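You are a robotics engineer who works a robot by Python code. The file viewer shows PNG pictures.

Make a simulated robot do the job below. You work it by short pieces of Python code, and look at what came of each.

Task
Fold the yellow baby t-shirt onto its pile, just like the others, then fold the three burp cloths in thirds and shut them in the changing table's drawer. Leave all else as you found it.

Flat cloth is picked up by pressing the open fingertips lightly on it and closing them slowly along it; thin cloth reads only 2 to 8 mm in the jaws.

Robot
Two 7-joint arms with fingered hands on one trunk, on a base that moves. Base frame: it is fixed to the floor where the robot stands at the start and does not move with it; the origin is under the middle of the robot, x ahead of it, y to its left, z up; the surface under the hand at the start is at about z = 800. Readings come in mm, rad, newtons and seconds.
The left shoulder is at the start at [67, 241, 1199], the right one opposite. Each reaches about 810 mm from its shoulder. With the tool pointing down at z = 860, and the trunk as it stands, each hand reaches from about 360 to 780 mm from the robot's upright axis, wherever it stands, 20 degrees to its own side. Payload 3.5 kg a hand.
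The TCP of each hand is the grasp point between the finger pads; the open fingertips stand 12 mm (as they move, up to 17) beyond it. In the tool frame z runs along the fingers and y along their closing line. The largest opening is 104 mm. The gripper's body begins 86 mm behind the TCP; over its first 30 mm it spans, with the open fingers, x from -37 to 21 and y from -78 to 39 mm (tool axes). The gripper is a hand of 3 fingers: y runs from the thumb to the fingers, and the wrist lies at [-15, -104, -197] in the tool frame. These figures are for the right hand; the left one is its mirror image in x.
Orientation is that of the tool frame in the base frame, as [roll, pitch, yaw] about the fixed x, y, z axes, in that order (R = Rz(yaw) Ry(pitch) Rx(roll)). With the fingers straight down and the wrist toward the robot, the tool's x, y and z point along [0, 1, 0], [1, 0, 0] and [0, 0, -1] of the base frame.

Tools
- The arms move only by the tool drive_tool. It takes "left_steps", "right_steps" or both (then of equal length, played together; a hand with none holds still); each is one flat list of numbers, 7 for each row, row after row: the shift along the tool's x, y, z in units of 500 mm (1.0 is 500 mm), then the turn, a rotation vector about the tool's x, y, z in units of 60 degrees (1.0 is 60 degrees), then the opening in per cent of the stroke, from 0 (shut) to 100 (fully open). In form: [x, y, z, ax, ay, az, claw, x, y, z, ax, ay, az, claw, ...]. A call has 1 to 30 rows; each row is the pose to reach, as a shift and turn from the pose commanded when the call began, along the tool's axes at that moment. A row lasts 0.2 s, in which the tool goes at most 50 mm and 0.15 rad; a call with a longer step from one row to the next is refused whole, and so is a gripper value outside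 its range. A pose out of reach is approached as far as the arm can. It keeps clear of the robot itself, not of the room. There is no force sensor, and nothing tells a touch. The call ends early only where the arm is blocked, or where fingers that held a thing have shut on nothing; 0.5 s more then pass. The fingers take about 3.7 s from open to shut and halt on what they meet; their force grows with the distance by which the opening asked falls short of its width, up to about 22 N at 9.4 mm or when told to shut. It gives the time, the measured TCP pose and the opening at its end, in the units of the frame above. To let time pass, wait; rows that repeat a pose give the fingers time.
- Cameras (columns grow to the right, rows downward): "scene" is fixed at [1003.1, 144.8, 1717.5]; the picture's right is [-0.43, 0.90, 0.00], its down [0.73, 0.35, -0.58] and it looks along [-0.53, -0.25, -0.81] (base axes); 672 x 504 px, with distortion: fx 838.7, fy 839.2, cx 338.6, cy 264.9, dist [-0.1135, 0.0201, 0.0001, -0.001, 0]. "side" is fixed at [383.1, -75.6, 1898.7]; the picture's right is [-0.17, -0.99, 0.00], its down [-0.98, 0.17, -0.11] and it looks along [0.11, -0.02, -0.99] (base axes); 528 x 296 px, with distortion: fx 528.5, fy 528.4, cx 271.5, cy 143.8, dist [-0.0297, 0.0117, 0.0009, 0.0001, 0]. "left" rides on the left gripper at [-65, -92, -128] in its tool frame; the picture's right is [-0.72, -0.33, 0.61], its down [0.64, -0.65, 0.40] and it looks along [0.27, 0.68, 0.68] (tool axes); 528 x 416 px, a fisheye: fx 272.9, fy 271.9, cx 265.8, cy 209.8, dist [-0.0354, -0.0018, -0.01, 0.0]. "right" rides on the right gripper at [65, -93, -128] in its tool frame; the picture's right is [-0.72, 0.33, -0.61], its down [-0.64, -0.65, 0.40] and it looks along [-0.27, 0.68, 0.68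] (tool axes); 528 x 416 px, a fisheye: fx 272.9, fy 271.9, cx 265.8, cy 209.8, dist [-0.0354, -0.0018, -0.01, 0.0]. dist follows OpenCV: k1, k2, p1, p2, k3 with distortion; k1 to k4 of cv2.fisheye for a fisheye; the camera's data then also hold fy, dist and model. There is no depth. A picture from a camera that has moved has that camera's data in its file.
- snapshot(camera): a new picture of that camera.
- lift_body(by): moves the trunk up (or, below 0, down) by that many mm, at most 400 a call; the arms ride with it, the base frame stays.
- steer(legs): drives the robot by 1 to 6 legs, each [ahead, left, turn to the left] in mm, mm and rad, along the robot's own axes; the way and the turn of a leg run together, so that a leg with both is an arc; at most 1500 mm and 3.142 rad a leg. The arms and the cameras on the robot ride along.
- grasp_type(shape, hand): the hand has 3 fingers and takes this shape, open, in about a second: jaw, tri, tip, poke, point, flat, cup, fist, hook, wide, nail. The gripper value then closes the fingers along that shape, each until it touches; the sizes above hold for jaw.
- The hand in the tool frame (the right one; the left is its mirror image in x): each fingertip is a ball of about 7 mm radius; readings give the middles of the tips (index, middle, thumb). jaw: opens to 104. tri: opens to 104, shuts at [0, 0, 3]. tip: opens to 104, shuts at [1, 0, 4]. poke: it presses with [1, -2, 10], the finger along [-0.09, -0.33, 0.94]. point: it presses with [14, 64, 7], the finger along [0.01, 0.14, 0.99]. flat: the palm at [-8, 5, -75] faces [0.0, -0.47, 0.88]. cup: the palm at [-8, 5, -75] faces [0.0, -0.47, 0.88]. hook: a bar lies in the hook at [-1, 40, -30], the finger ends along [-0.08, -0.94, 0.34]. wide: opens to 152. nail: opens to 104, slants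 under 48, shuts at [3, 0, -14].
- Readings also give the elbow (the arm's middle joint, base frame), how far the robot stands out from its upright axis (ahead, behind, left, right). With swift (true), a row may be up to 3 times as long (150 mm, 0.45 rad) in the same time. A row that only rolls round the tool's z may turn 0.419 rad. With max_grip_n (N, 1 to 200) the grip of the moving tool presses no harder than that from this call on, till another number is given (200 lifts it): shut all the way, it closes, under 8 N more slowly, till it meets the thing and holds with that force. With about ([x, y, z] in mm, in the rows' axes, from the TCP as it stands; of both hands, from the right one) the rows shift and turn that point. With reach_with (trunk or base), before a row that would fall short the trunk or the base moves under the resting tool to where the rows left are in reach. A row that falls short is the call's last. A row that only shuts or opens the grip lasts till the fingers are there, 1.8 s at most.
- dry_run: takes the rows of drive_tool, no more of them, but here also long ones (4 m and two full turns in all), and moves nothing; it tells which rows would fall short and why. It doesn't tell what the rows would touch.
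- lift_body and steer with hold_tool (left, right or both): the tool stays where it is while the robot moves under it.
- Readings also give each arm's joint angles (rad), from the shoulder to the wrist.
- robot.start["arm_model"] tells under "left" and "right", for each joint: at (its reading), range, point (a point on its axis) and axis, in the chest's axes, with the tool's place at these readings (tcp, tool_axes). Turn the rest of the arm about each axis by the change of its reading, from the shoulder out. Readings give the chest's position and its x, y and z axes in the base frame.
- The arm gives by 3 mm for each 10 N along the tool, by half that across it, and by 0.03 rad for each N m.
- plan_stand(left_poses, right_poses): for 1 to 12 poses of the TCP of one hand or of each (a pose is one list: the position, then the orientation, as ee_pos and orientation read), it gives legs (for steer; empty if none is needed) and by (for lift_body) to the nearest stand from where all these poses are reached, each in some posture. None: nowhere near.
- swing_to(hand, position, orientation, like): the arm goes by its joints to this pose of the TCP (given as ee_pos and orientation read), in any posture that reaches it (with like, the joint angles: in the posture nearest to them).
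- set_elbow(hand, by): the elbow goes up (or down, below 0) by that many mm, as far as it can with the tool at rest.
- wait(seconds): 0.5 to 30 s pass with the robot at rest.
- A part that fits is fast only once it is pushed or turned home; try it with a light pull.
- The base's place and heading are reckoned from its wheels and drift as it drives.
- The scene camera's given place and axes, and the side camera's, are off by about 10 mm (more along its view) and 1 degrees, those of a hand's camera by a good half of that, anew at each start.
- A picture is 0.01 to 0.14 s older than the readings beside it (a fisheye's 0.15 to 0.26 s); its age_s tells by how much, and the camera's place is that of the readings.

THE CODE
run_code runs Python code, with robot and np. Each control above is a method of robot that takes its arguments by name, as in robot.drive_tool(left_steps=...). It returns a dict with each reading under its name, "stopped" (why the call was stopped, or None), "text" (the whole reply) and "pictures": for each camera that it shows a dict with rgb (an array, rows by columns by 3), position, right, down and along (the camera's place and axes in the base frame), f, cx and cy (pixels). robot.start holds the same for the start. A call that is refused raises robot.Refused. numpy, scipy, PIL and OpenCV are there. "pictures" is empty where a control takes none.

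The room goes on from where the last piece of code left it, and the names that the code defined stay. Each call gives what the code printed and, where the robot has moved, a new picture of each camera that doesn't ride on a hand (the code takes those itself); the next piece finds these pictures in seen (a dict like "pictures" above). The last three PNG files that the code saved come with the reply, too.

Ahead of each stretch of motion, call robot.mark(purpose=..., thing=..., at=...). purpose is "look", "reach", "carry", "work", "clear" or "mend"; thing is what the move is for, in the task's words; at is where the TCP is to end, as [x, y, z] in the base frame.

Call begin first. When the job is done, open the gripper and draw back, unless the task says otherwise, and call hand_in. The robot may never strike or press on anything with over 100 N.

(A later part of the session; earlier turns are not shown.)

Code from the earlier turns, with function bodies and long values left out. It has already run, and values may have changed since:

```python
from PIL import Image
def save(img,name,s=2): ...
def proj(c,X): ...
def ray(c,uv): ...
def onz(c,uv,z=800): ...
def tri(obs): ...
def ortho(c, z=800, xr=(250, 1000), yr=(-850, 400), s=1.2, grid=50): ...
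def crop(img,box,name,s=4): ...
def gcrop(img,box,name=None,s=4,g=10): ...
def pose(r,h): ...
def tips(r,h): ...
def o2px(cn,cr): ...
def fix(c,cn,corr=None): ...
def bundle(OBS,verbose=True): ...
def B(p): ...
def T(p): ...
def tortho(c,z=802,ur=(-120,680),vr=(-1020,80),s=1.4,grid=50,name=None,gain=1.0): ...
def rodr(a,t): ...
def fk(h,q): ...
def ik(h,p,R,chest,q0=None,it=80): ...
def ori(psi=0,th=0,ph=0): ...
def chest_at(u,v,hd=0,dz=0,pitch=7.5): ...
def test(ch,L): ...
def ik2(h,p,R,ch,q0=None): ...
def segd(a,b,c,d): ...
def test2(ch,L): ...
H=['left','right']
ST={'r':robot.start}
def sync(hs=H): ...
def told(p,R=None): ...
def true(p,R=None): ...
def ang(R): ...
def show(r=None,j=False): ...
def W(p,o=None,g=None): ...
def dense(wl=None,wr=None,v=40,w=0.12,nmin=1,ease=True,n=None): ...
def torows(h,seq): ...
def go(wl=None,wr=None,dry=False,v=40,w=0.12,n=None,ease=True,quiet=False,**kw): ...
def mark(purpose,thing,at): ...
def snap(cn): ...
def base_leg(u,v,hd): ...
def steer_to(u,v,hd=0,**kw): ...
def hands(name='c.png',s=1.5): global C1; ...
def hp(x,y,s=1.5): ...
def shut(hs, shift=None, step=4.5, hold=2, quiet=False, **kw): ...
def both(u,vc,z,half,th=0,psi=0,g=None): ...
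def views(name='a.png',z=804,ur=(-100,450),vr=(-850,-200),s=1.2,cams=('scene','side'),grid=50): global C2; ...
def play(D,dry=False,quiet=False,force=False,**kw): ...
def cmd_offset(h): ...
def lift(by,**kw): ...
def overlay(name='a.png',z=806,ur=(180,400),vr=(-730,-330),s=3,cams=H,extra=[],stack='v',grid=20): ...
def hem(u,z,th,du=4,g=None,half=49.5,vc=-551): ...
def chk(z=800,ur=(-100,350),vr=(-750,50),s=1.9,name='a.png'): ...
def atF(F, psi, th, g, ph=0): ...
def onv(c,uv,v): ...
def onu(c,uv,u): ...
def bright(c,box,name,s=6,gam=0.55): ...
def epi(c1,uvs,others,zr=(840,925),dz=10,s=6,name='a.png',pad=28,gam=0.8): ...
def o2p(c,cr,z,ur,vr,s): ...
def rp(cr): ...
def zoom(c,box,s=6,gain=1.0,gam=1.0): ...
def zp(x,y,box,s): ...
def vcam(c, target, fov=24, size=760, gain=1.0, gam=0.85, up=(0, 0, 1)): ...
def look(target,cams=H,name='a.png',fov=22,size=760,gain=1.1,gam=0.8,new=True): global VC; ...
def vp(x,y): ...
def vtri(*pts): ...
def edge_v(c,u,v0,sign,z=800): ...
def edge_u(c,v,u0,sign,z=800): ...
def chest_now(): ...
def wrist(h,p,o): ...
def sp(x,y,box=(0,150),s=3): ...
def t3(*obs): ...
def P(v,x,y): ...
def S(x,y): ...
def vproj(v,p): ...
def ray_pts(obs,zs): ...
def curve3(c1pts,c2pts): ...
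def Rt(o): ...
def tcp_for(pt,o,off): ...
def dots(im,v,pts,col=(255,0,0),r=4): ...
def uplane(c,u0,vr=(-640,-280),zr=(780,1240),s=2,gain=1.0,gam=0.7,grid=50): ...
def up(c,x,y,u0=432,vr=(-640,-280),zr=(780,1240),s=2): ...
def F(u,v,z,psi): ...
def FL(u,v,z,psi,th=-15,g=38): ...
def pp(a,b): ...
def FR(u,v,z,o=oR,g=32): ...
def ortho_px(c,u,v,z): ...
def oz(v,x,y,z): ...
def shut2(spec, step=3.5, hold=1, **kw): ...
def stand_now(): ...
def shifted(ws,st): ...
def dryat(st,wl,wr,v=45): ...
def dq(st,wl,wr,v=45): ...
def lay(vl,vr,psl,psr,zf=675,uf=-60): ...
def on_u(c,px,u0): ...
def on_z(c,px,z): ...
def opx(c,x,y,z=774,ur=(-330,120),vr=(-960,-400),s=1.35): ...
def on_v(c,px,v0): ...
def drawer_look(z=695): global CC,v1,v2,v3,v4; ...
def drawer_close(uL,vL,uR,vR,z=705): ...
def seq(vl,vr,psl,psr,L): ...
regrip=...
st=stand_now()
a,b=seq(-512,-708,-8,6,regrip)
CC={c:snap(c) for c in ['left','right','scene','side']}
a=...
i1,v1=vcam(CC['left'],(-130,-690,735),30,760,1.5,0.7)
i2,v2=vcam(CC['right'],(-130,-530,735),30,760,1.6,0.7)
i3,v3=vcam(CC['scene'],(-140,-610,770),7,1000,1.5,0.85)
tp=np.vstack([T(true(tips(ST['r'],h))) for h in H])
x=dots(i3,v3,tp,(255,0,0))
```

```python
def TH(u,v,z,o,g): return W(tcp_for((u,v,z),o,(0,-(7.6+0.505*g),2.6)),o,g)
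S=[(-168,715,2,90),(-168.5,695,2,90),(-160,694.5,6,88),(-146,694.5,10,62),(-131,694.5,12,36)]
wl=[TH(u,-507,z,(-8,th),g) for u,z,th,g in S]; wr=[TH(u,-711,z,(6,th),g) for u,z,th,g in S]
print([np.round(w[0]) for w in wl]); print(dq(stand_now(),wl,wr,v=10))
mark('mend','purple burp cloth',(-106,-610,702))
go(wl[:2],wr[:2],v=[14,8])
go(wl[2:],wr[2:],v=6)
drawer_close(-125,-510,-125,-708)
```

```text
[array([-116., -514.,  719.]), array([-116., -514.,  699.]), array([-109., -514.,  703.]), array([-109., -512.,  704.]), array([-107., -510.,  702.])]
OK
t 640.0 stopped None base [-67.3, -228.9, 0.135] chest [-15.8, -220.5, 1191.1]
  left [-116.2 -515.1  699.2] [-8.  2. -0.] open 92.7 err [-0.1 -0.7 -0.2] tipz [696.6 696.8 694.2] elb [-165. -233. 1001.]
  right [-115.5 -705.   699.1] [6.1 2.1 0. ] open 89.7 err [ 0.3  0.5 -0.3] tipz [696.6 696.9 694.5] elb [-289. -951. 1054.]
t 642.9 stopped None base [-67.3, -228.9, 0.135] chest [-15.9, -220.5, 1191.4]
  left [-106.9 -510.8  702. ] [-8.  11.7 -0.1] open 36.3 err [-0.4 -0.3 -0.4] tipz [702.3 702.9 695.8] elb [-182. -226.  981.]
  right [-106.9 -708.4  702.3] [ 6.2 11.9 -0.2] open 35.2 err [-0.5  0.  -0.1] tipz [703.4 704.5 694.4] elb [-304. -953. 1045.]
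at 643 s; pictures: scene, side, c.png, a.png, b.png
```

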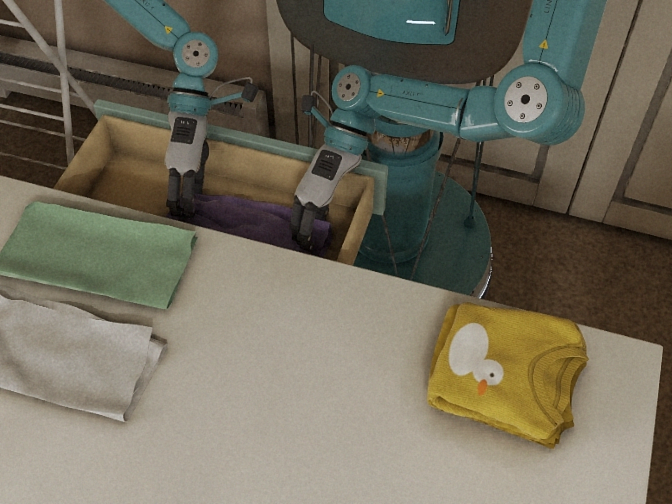

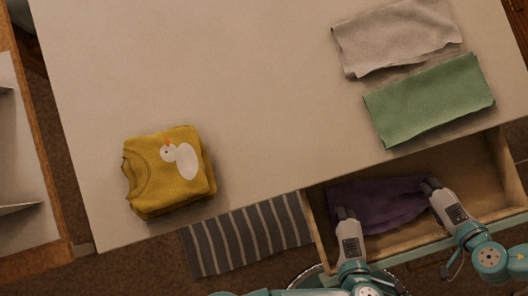

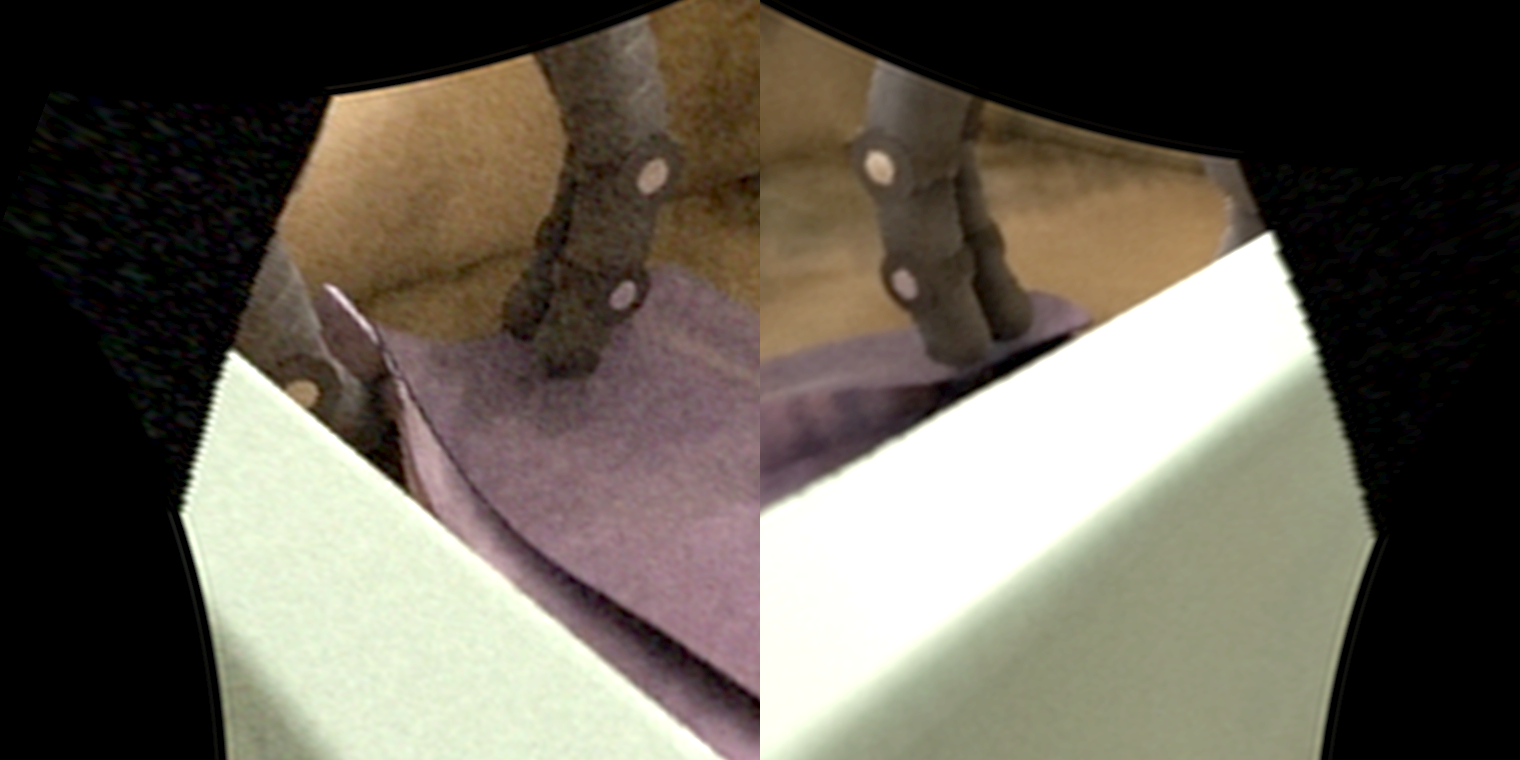

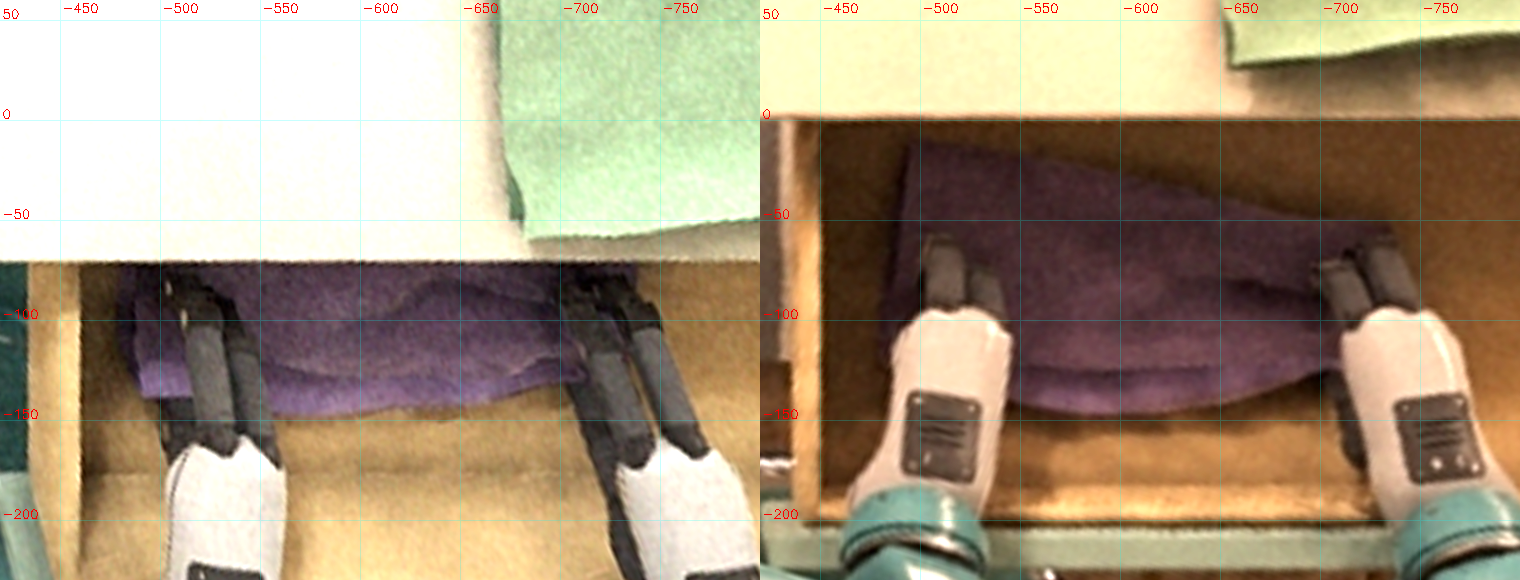

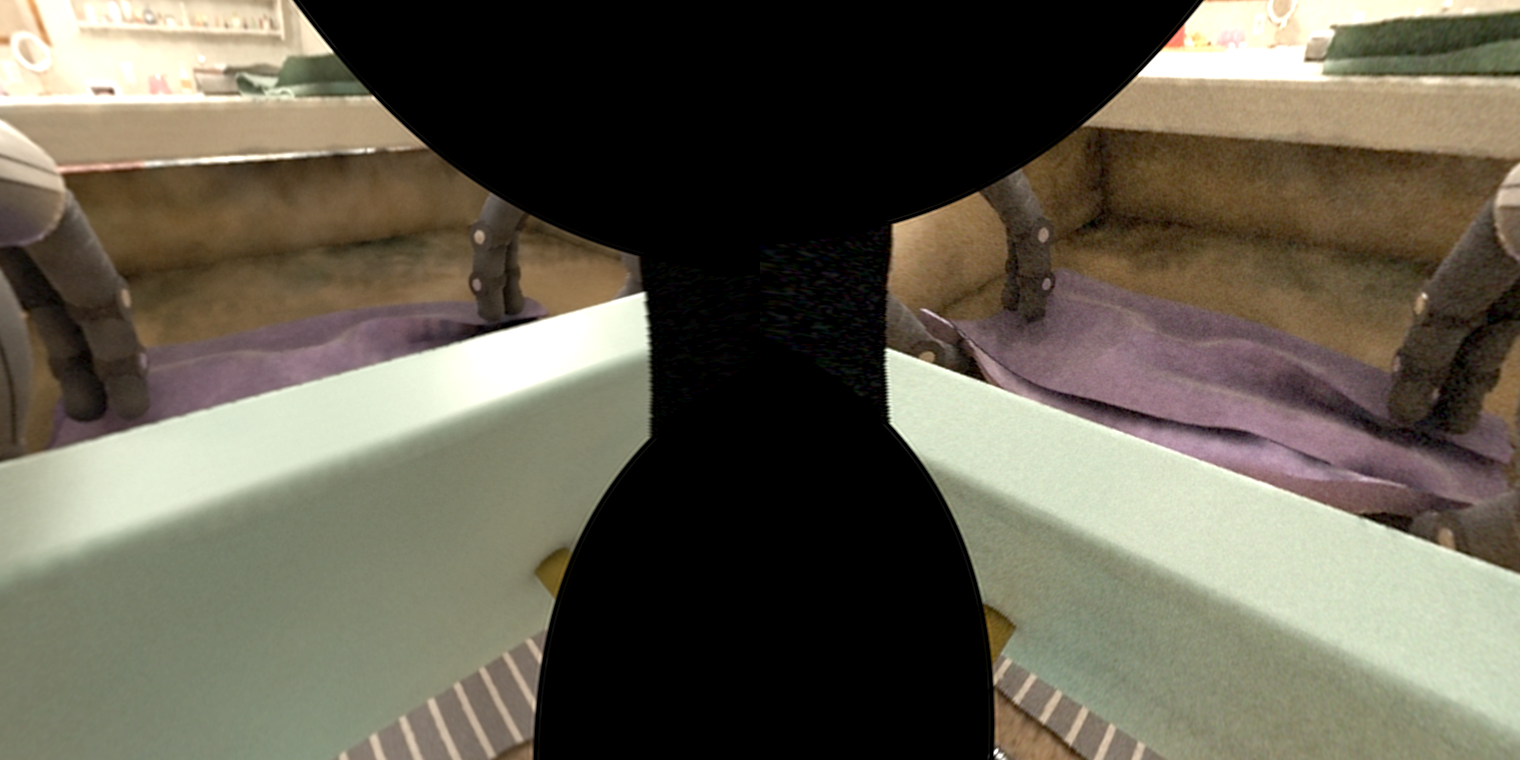

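```python
i1,v1=vcam(CC['right'],(-120,-675,700),24,900,1.7,0.7)
i3,v3=vcam(CC['scene'],(-125,-680,700),3,700,2.0,0.8)
Image.fromarray(np.hstack([i1,np.pad(i3,((0,200),(0,0),(0,0)))])).save('a.png')
i4,v4=vcam(CC['side'],(-100,-620,700),6.5,1000,2.4,0.8,up=(1,0,0)); Image.fromarray(i4).save('b.png')
```

```text
at 643 s; pictures: a.png, b.png
```

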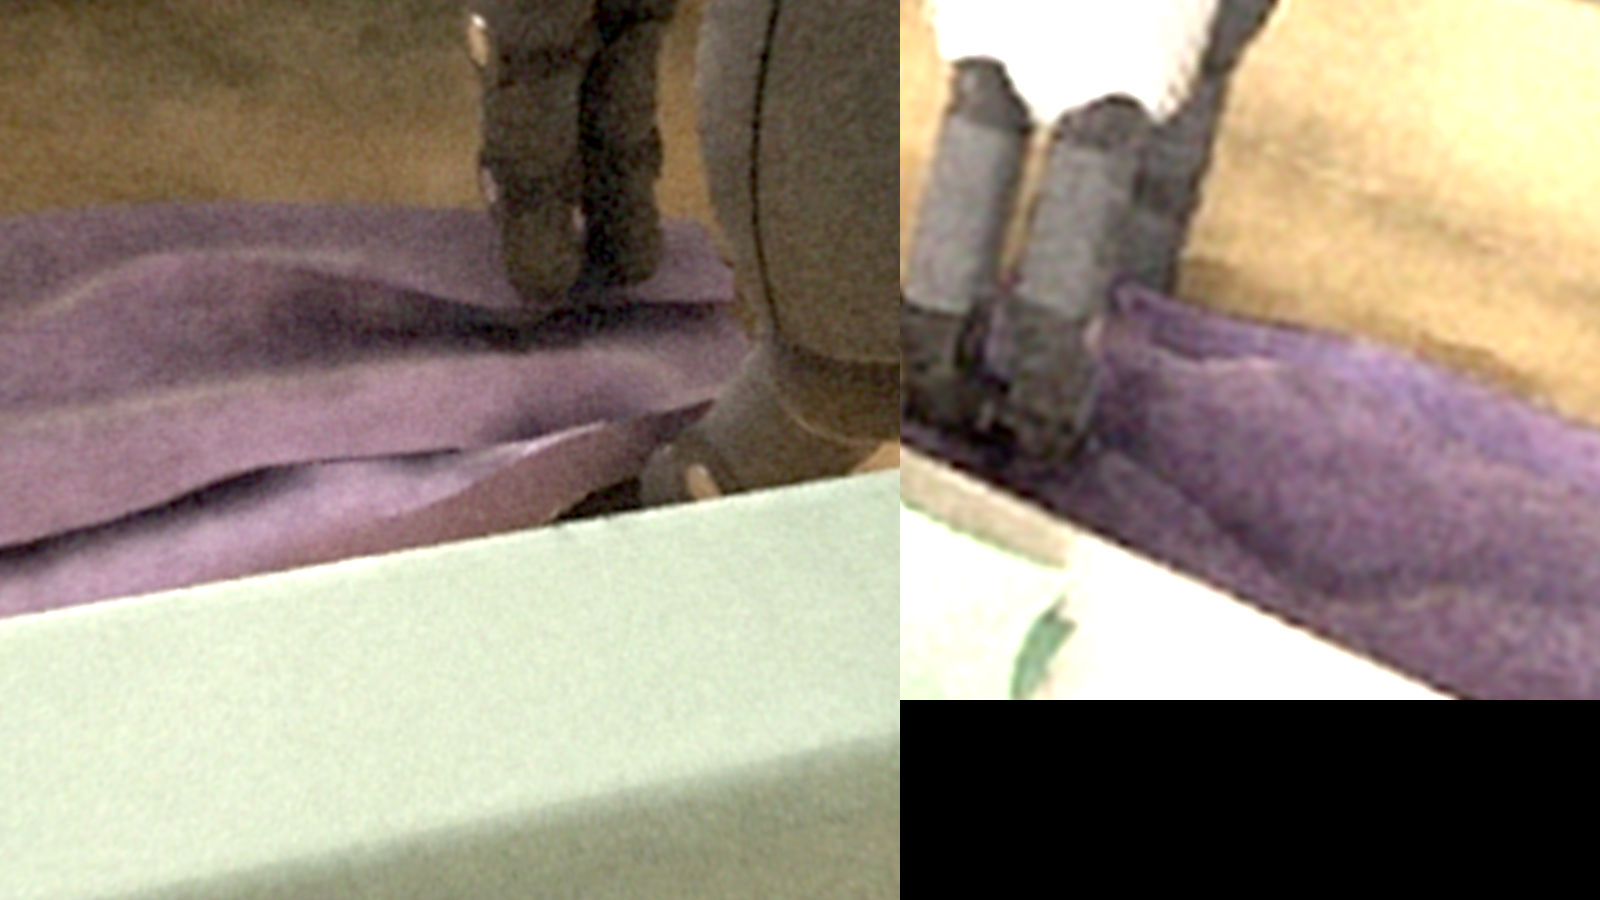

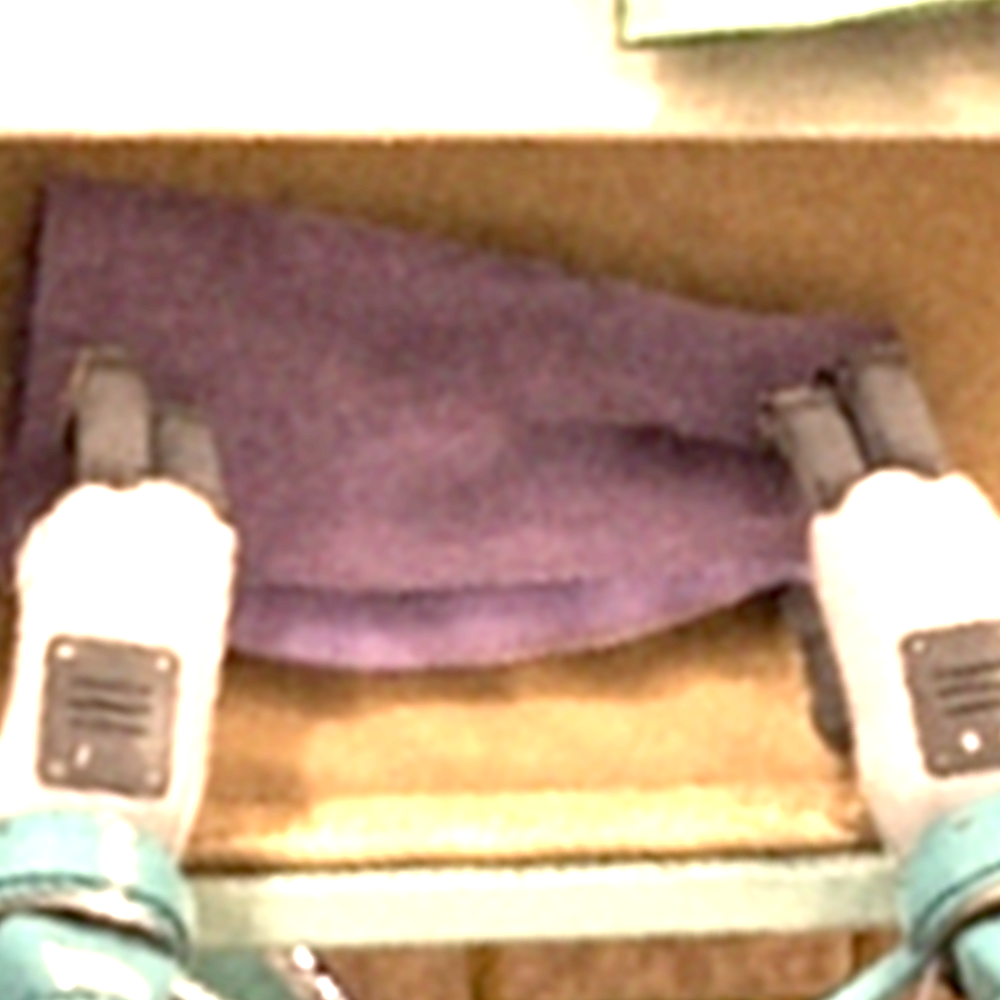

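```python
mark('mend','purple burp cloth',(-104,-606,720))
shut(['left'],shift={'left':(-3,0.5,1)},step=5,hold=1,quiet=True)
wl=[W((-108,-511,718),(-8,10),0),W((-106,-513,738),(-8,8),0)]
wr=[TH(-129,-704,694.5,(6,16),36),TH(-120,-706,695,(6,19),34)]
print([np.round(w[0]) for w in wr])
go(wl,wr,v=7)
CC={c:snap(c) for c in ['left','right','scene','side']}
i1,v1=vcam(CC['right'],(-115,-675,705),24,760,1.7,0.7); i2,v2=vcam(CC['left'],(-110,-690,705),20,760,1.7,0.7)
Image.fromarray(np.hstack([i2,i1])).save('a.png')
i3,v3=vcam(CC['scene'],(-120,-610,715),6,760,2.0,0.8); i4,v4=vcam(CC['side'],(-100,-620,700),6.5,760,2.4,0.8,up=(1,0,0))
Image.fromarray(np.hstack([i3,i4])).save('b.png')
i5,v5=vcam(CC['right'],(-106,-513,735),18,760,1.7,0.7); Image.fromarray(i5).save('c.png')
```

```text
[array([-105., -701.,  704.]), array([ -98., -704.,  706.])]
t 648.0 stopped None base [-67.3, -228.9, 0.135] chest [-15.9, -220.5, 1191.4]
  left [-105.5 -513.2  737.3] [-7.8  8.  -0.2] open 0.0 err [ 0.5 -0.2 -0.7] tipz [733.9 732.8 732.1] elb [-170. -219.  995.]
  right [ -97.1 -703.6  705. ] [ 6.1 19.1  0. ] open 34.7 err [ 0.5  0.1 -0.5] tipz [709.6 709.  693.9] elb [-309. -947. 1033.]
at 648 s; pictures: scene, side, a.png, b.png, c.png
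```

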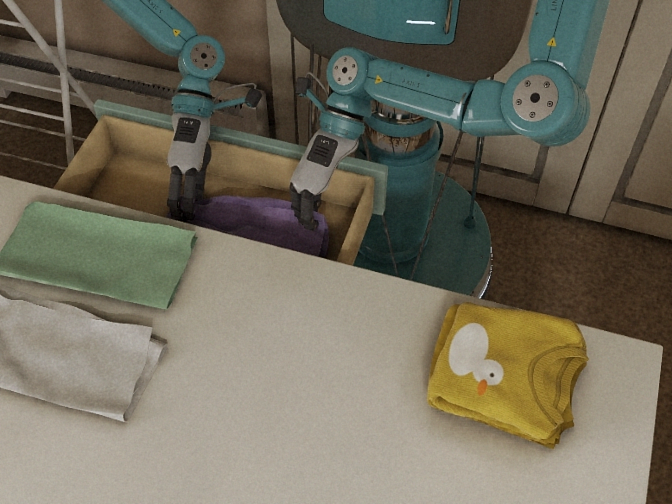

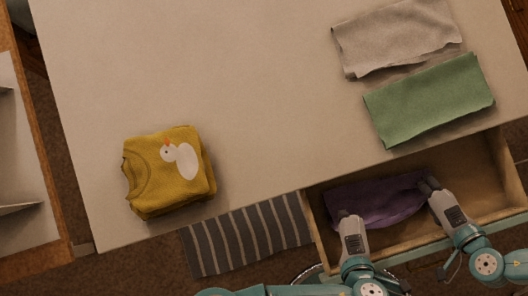

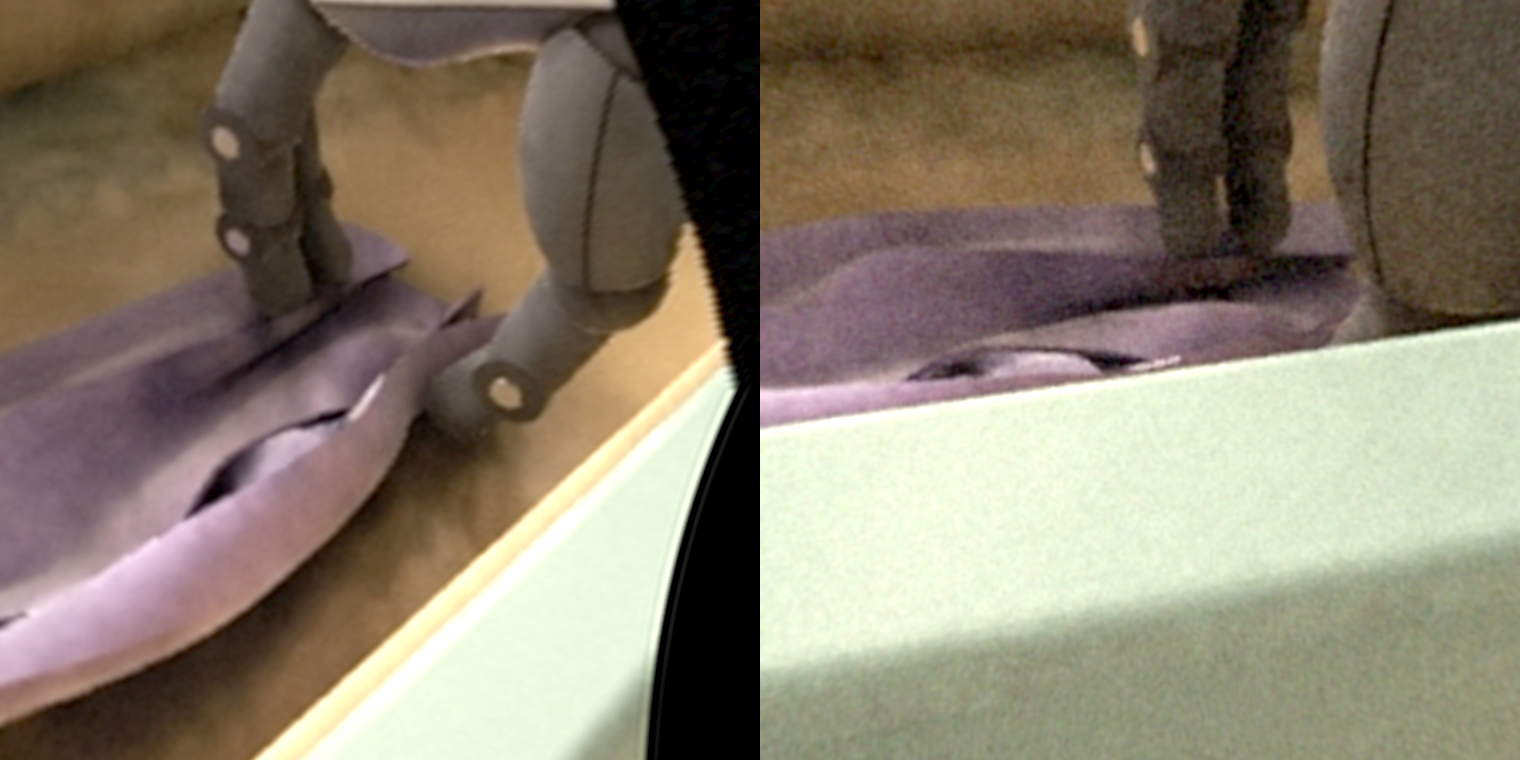

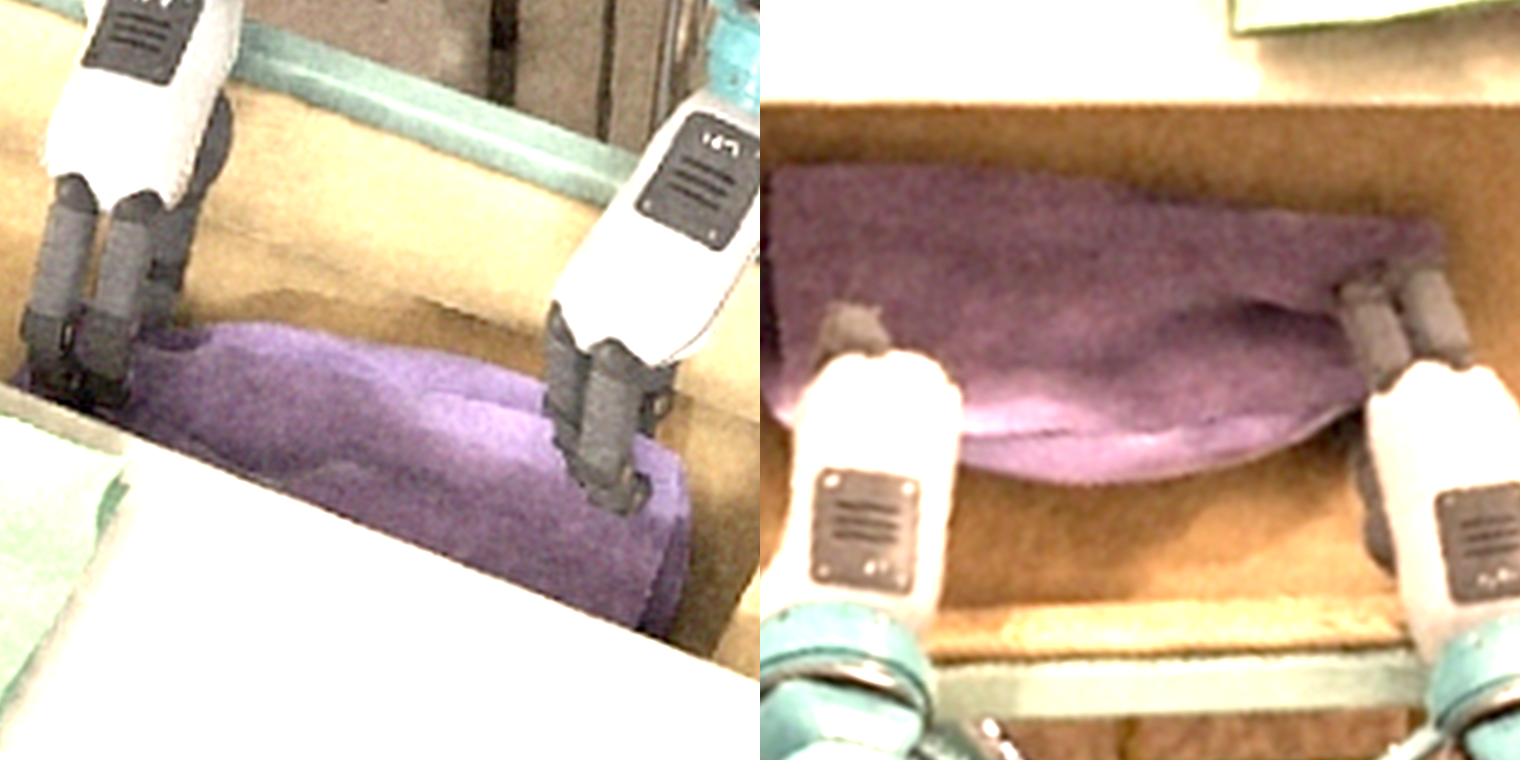

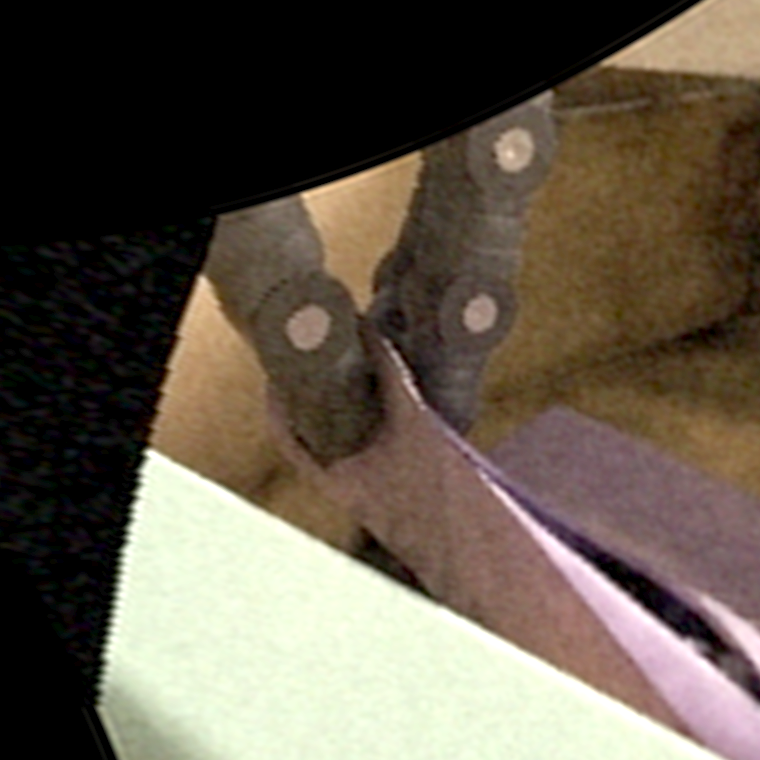

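```python
mark('mend','purple burp cloth',(-100,-606,738))
wr=[TH(-119,-707,700,(6,21),28),TH(-117,-707,701,(6,21),21),TH(-115,-708,700,(6,18),13)]
go(None,wr,n=5,ease=False,quiet=True)
p=wr[-1][0]
go(None,[W(p+[-3,0,-1],(6,16),0)],n=1,ease=False,quiet=True)
go(None,[W(p+[-3,0,-1],(6,16),0)],n=1,ease=False)
go([W((-104,-513,742),(-8,7),0)],[W((-102,-706,742),(6,8),0)],v=10)
CC={c:snap(c) for c in ['left','right','scene','side']}
i1,v1=vcam(CC['right'],(-100,-560,725),30,760,1.7,0.7); i2,v2=vcam(CC['left'],(-100,-670,725),28,760,1.7,0.7)
Image.fromarray(np.hstack([i2,i1])).save('a.png')
i3,v3=vcam(CC['scene'],(-110,-610,725),6,760,1.9,0.8); i4,v4=vcam(CC['side'],(-80,-620,700),6.5,760,2.4,0.8,up=(1,0,0))
Image.fromarray(np.hstack([i3,i4])).save('b.png')
```

```text
t 651.4 stopped None base [-67.3, -228.9, 0.135] chest [-15.8, -220.5, 1191.2]
  left [-105.4 -513.1  737.2] [-7.8  8.1 -0.2] open 0.0 err [ 0.6 -0.1 -0.8] tipz [733.8 732.8 732. ] elb [-170. -219.  995.]
  right [-104.7 -706.7  705.7] [ 6.1 16.1  0.1] open 0.0 err [ 0.7  0.  -0.1] tipz [702.1 702.8 699.2] elb [-308. -952. 1041.]
t 652.8 stopped None base [-67.3, -228.9, 0.135] chest [-15.8, -220.5, 1191.2]
  left [-103.6 -513.5  741.6] [-7.8  6.9 -0.2] open 0.0 err [ 0.4 -0.5 -0.4] tipz [738.1 737.  736.6] elb [-167. -217.  998.]
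  right [-101.4 -705.4  742.2] [ 6.3  7.9 -0.2] open 0.0 err [0.6 0.6 0.2] tipz [738.8 737.6 736.9] elb [-299. -963. 1068.]
at 653 s; pictures: scene, side, a.png, b.png
```

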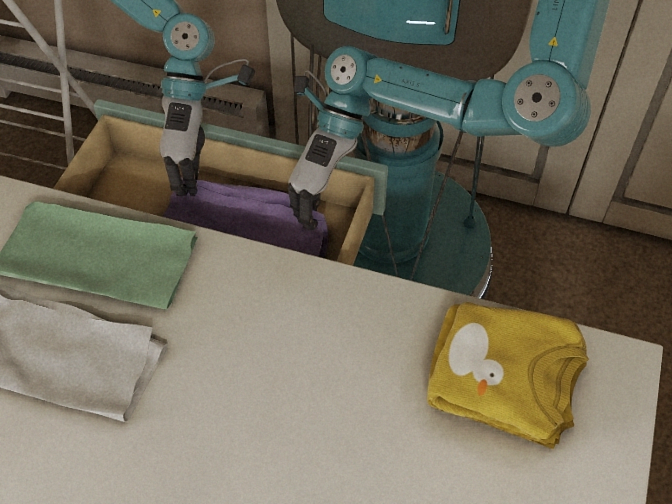

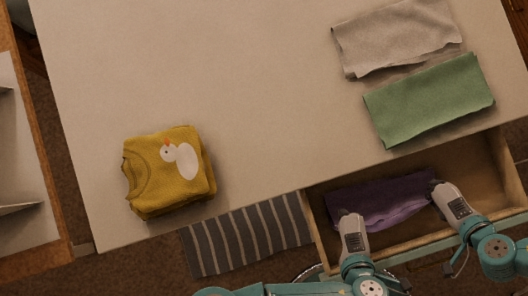

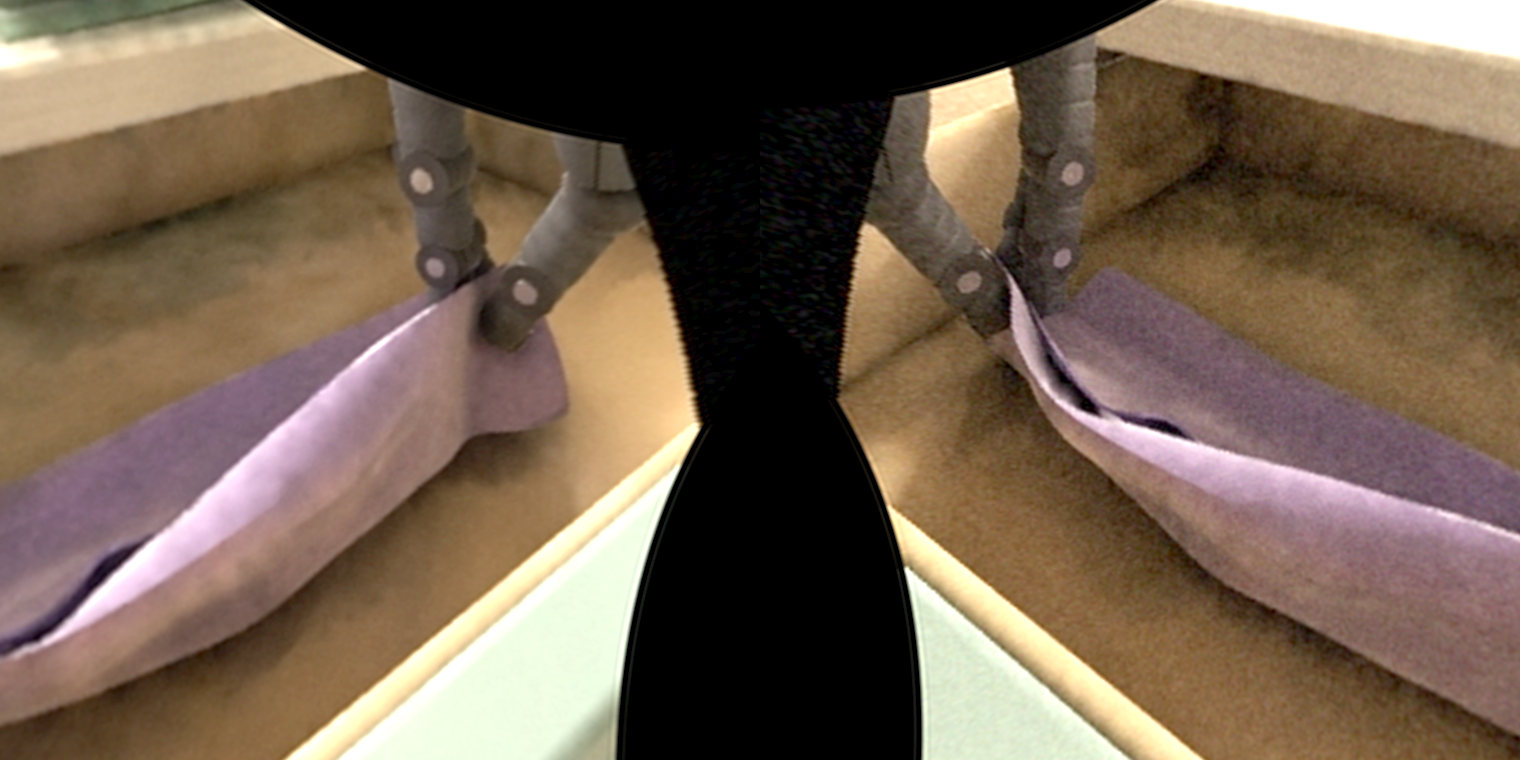

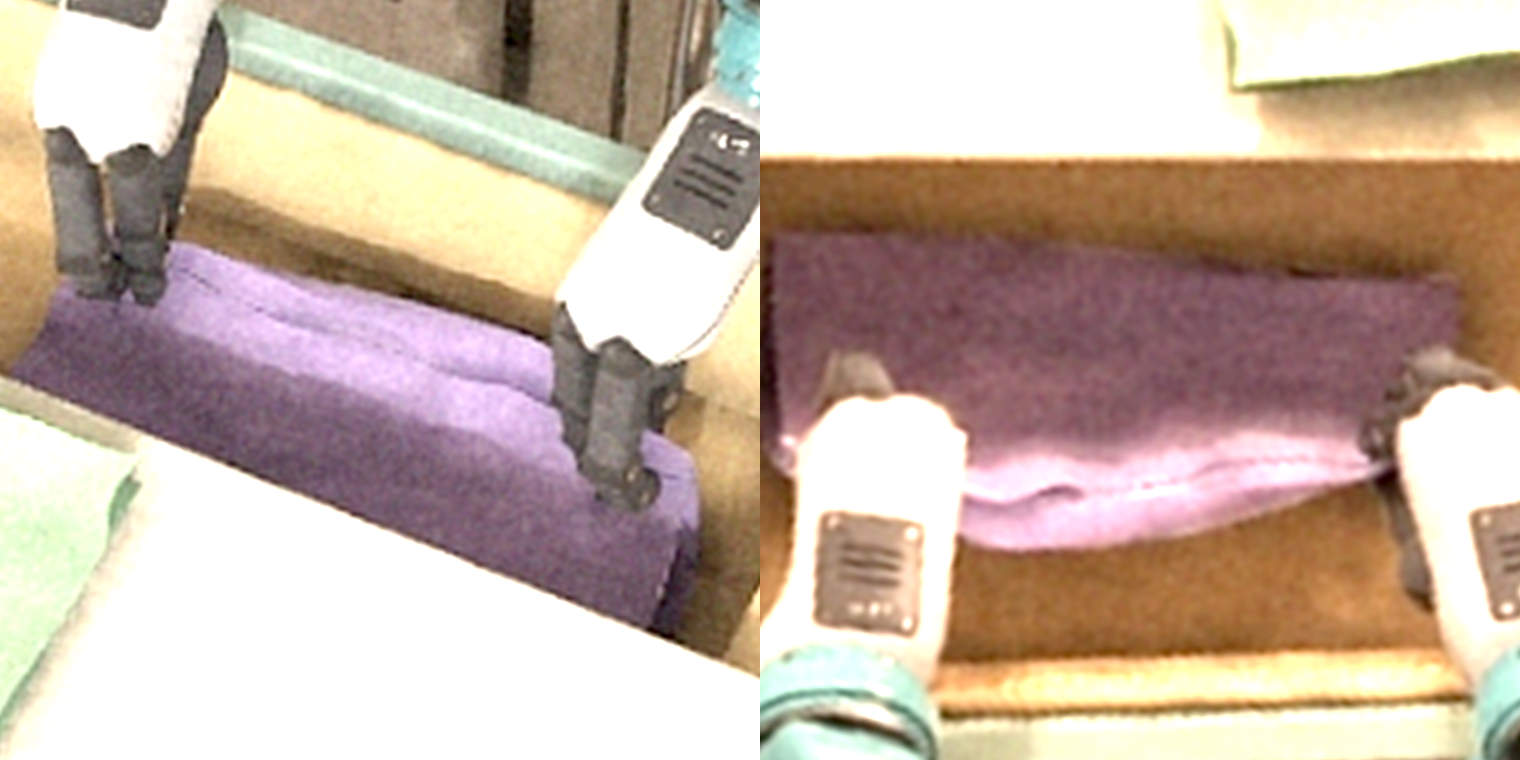

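```python
mark('mend','purple burp cloth',(-80,-610,835))
go([W((-92,-512,785),(-8,4)),W((-80,-512,835),(-8,0))],[W((-91,-708,785),(6,4)),W((-80,-709,835),(6,0))],v=14)
CC={c:snap(c) for c in ['left','right','scene','side']}
i1,v1=vcam(CC['right'],(-80,-590,770),34,760,1.6,0.7); i2,v2=vcam(CC['left'],(-80,-640,770),34,760,1.6,0.7)
Image.fromarray(np.hstack([i2,i1])).save('a.png')
i3,v3=vcam(CC['scene'],(-80,-610,770),6.5,1000,1.7,0.8); Image.fromarray(i3).save('b.png')
Image.fromarray(np.hstack([uplane(CC[c],-80,(-780,-440),(670,870),s=2.2,gain=1.4) for c in ('left','scene')])).save('c.png')
```

```text
t 655.0 stopped None base [-67.3, -228.9, 0.135] chest [-15.7, -220.5, 1190.8]
  left [ -80.1 -512.3  834.5] [-8.  -0.1 -0.1] open 0.0 err [-0.1 -0.3 -0.5] tipz [830.5 829.3 830.7] elb [-134. -207. 1048.]
  right [ -79.5 -709.1  834.6] [ 6.1  0.2 -0.1] open 0.0 err [ 0.5 -0.1 -0.4] tipz [831.1 829.6 831.1] elb [-289. -977. 1121.]
at 655 s; pictures: scene, side, a.png, b.png, c.png
```

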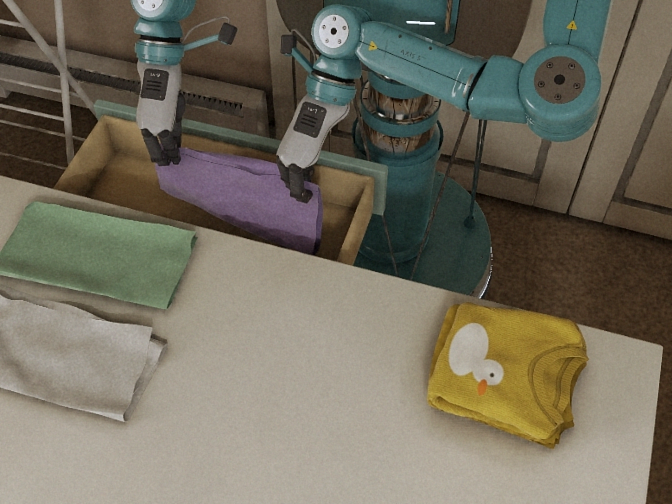

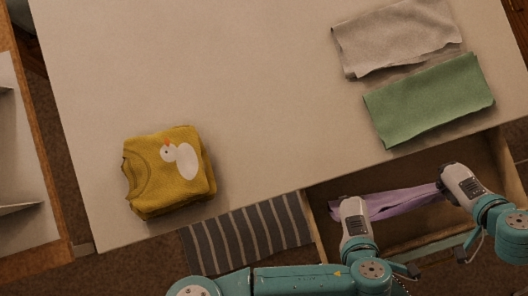

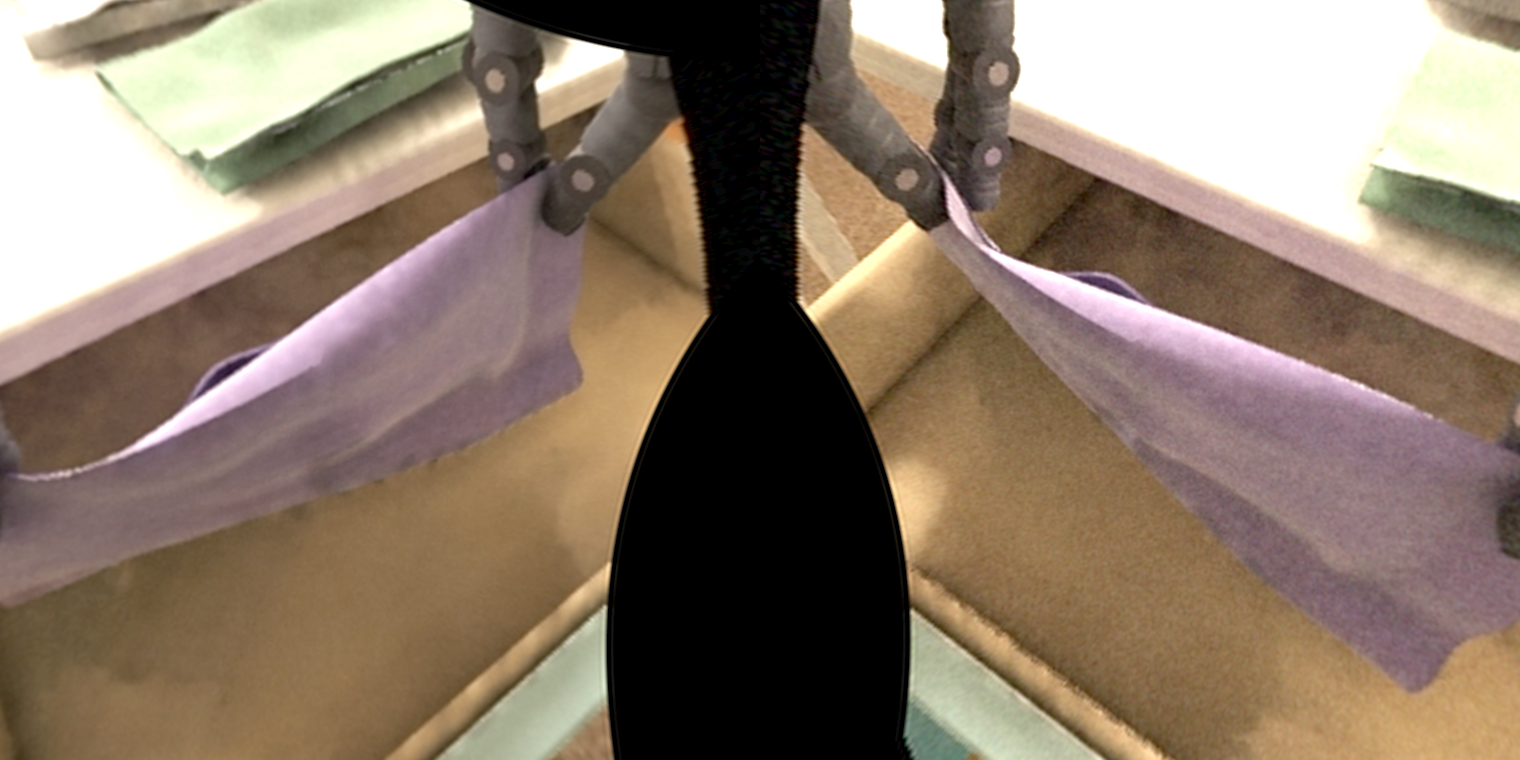

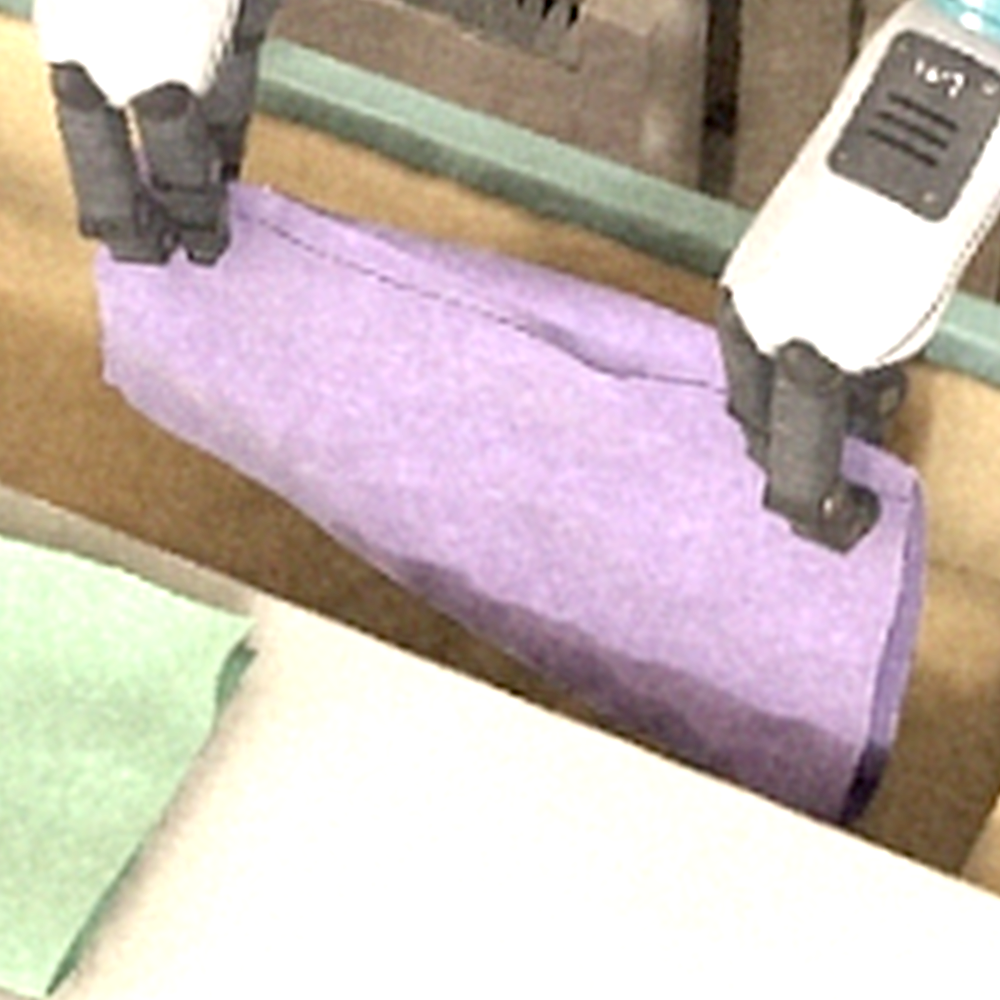

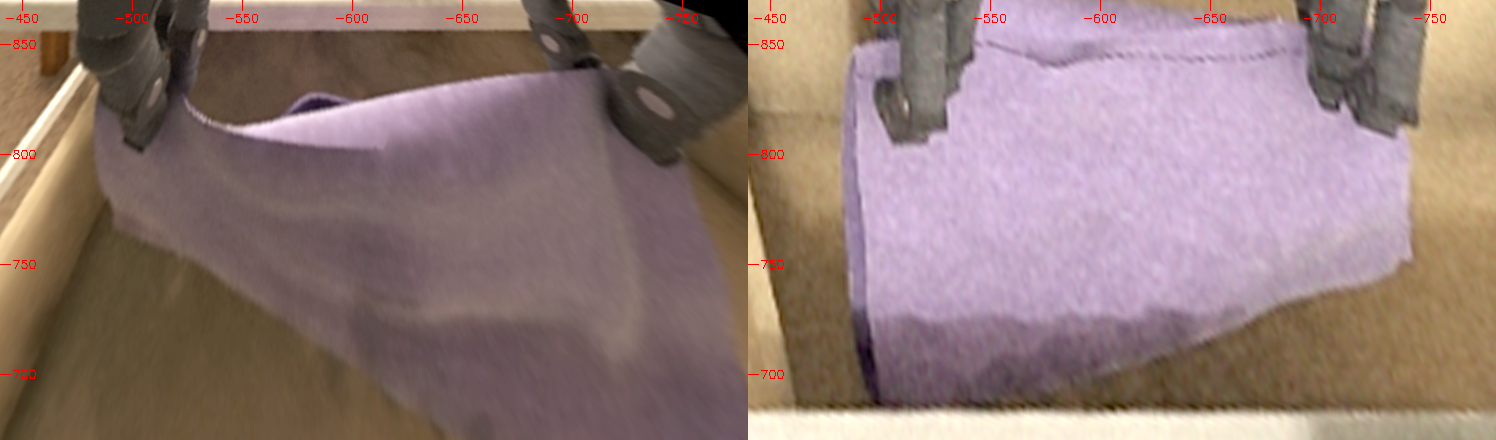

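```python
print('kink',t3(P(v2,570,340),P(v1,702,642)),'corner',t3(P(v2,581,381),P(v1,660,691)))
print('kink w scene',t3(P(v2,570,340),P(v3,104,380)),'corner w scene',t3(P(v2,581,381),P(v3,104,380)))
pa=[P(v2,x,y) for x,y in [(581,381),(500,425),(400,468),(300,500),(200,533),(100,567),(10,605)]]
pb=[P(v3,x,y) for x,y in [(104,380),(135,410),(200,448),(290,500),(380,568),(470,628),(560,682),(640,728)]]
for X,j in curve3(pa,pb): print(X,j)
i4,v4=vcam(CC['side'],(-80,-620,760),6.5,1000,1.8,0.8,up=(1,0,0)); Image.fromarray(i4).save('a.png')
i5,v5=vcam(CC['left'],(-90,-720,760),14,760,1.6,0.7); i6,v6=vcam(CC['right'],(-90,-720,760),20,760,1.6,0.7)
Image.fromarray(np.hstack([i5,i6])).save('b.png')
```

```text
kink (array([-100.6, -735.3,  749.8]), [[-1.9, -1.4], [-1.5, 2.2]]) corner (array([-117. , -734.1,  732.9]), [[-0.4, -0.3], [-0.3, 0.5]])
kink w scene (array([ -95.6, -751.8,  730.6]), [[0.4, -0.6], [0.4, 0.4]]) corner w scene (array([-110. , -759.2,  707.9]), [[1.9, -3.4], [2.4, 2.1]])
[-109.4 -754.5  706.3] 10
[-104.4 -718.3  703.8] 45
[ -99.2 -686.1  702.7] 76
[ -92.5 -657.6  700.1] 104
[ -85.8 -629.6  700.7] 131
[ -79.  -603.   703.6] 156
[ -72.8 -577.   706.7] 181
[ -67.  -554.6  712.1] 199
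[ -61.9 -540.5  725. ] 199
[ -58.1 -527.5  738.8] 199
[ -56.  -516.2  752.1] 199
at 655 s; pictures: a.png, b.png
```

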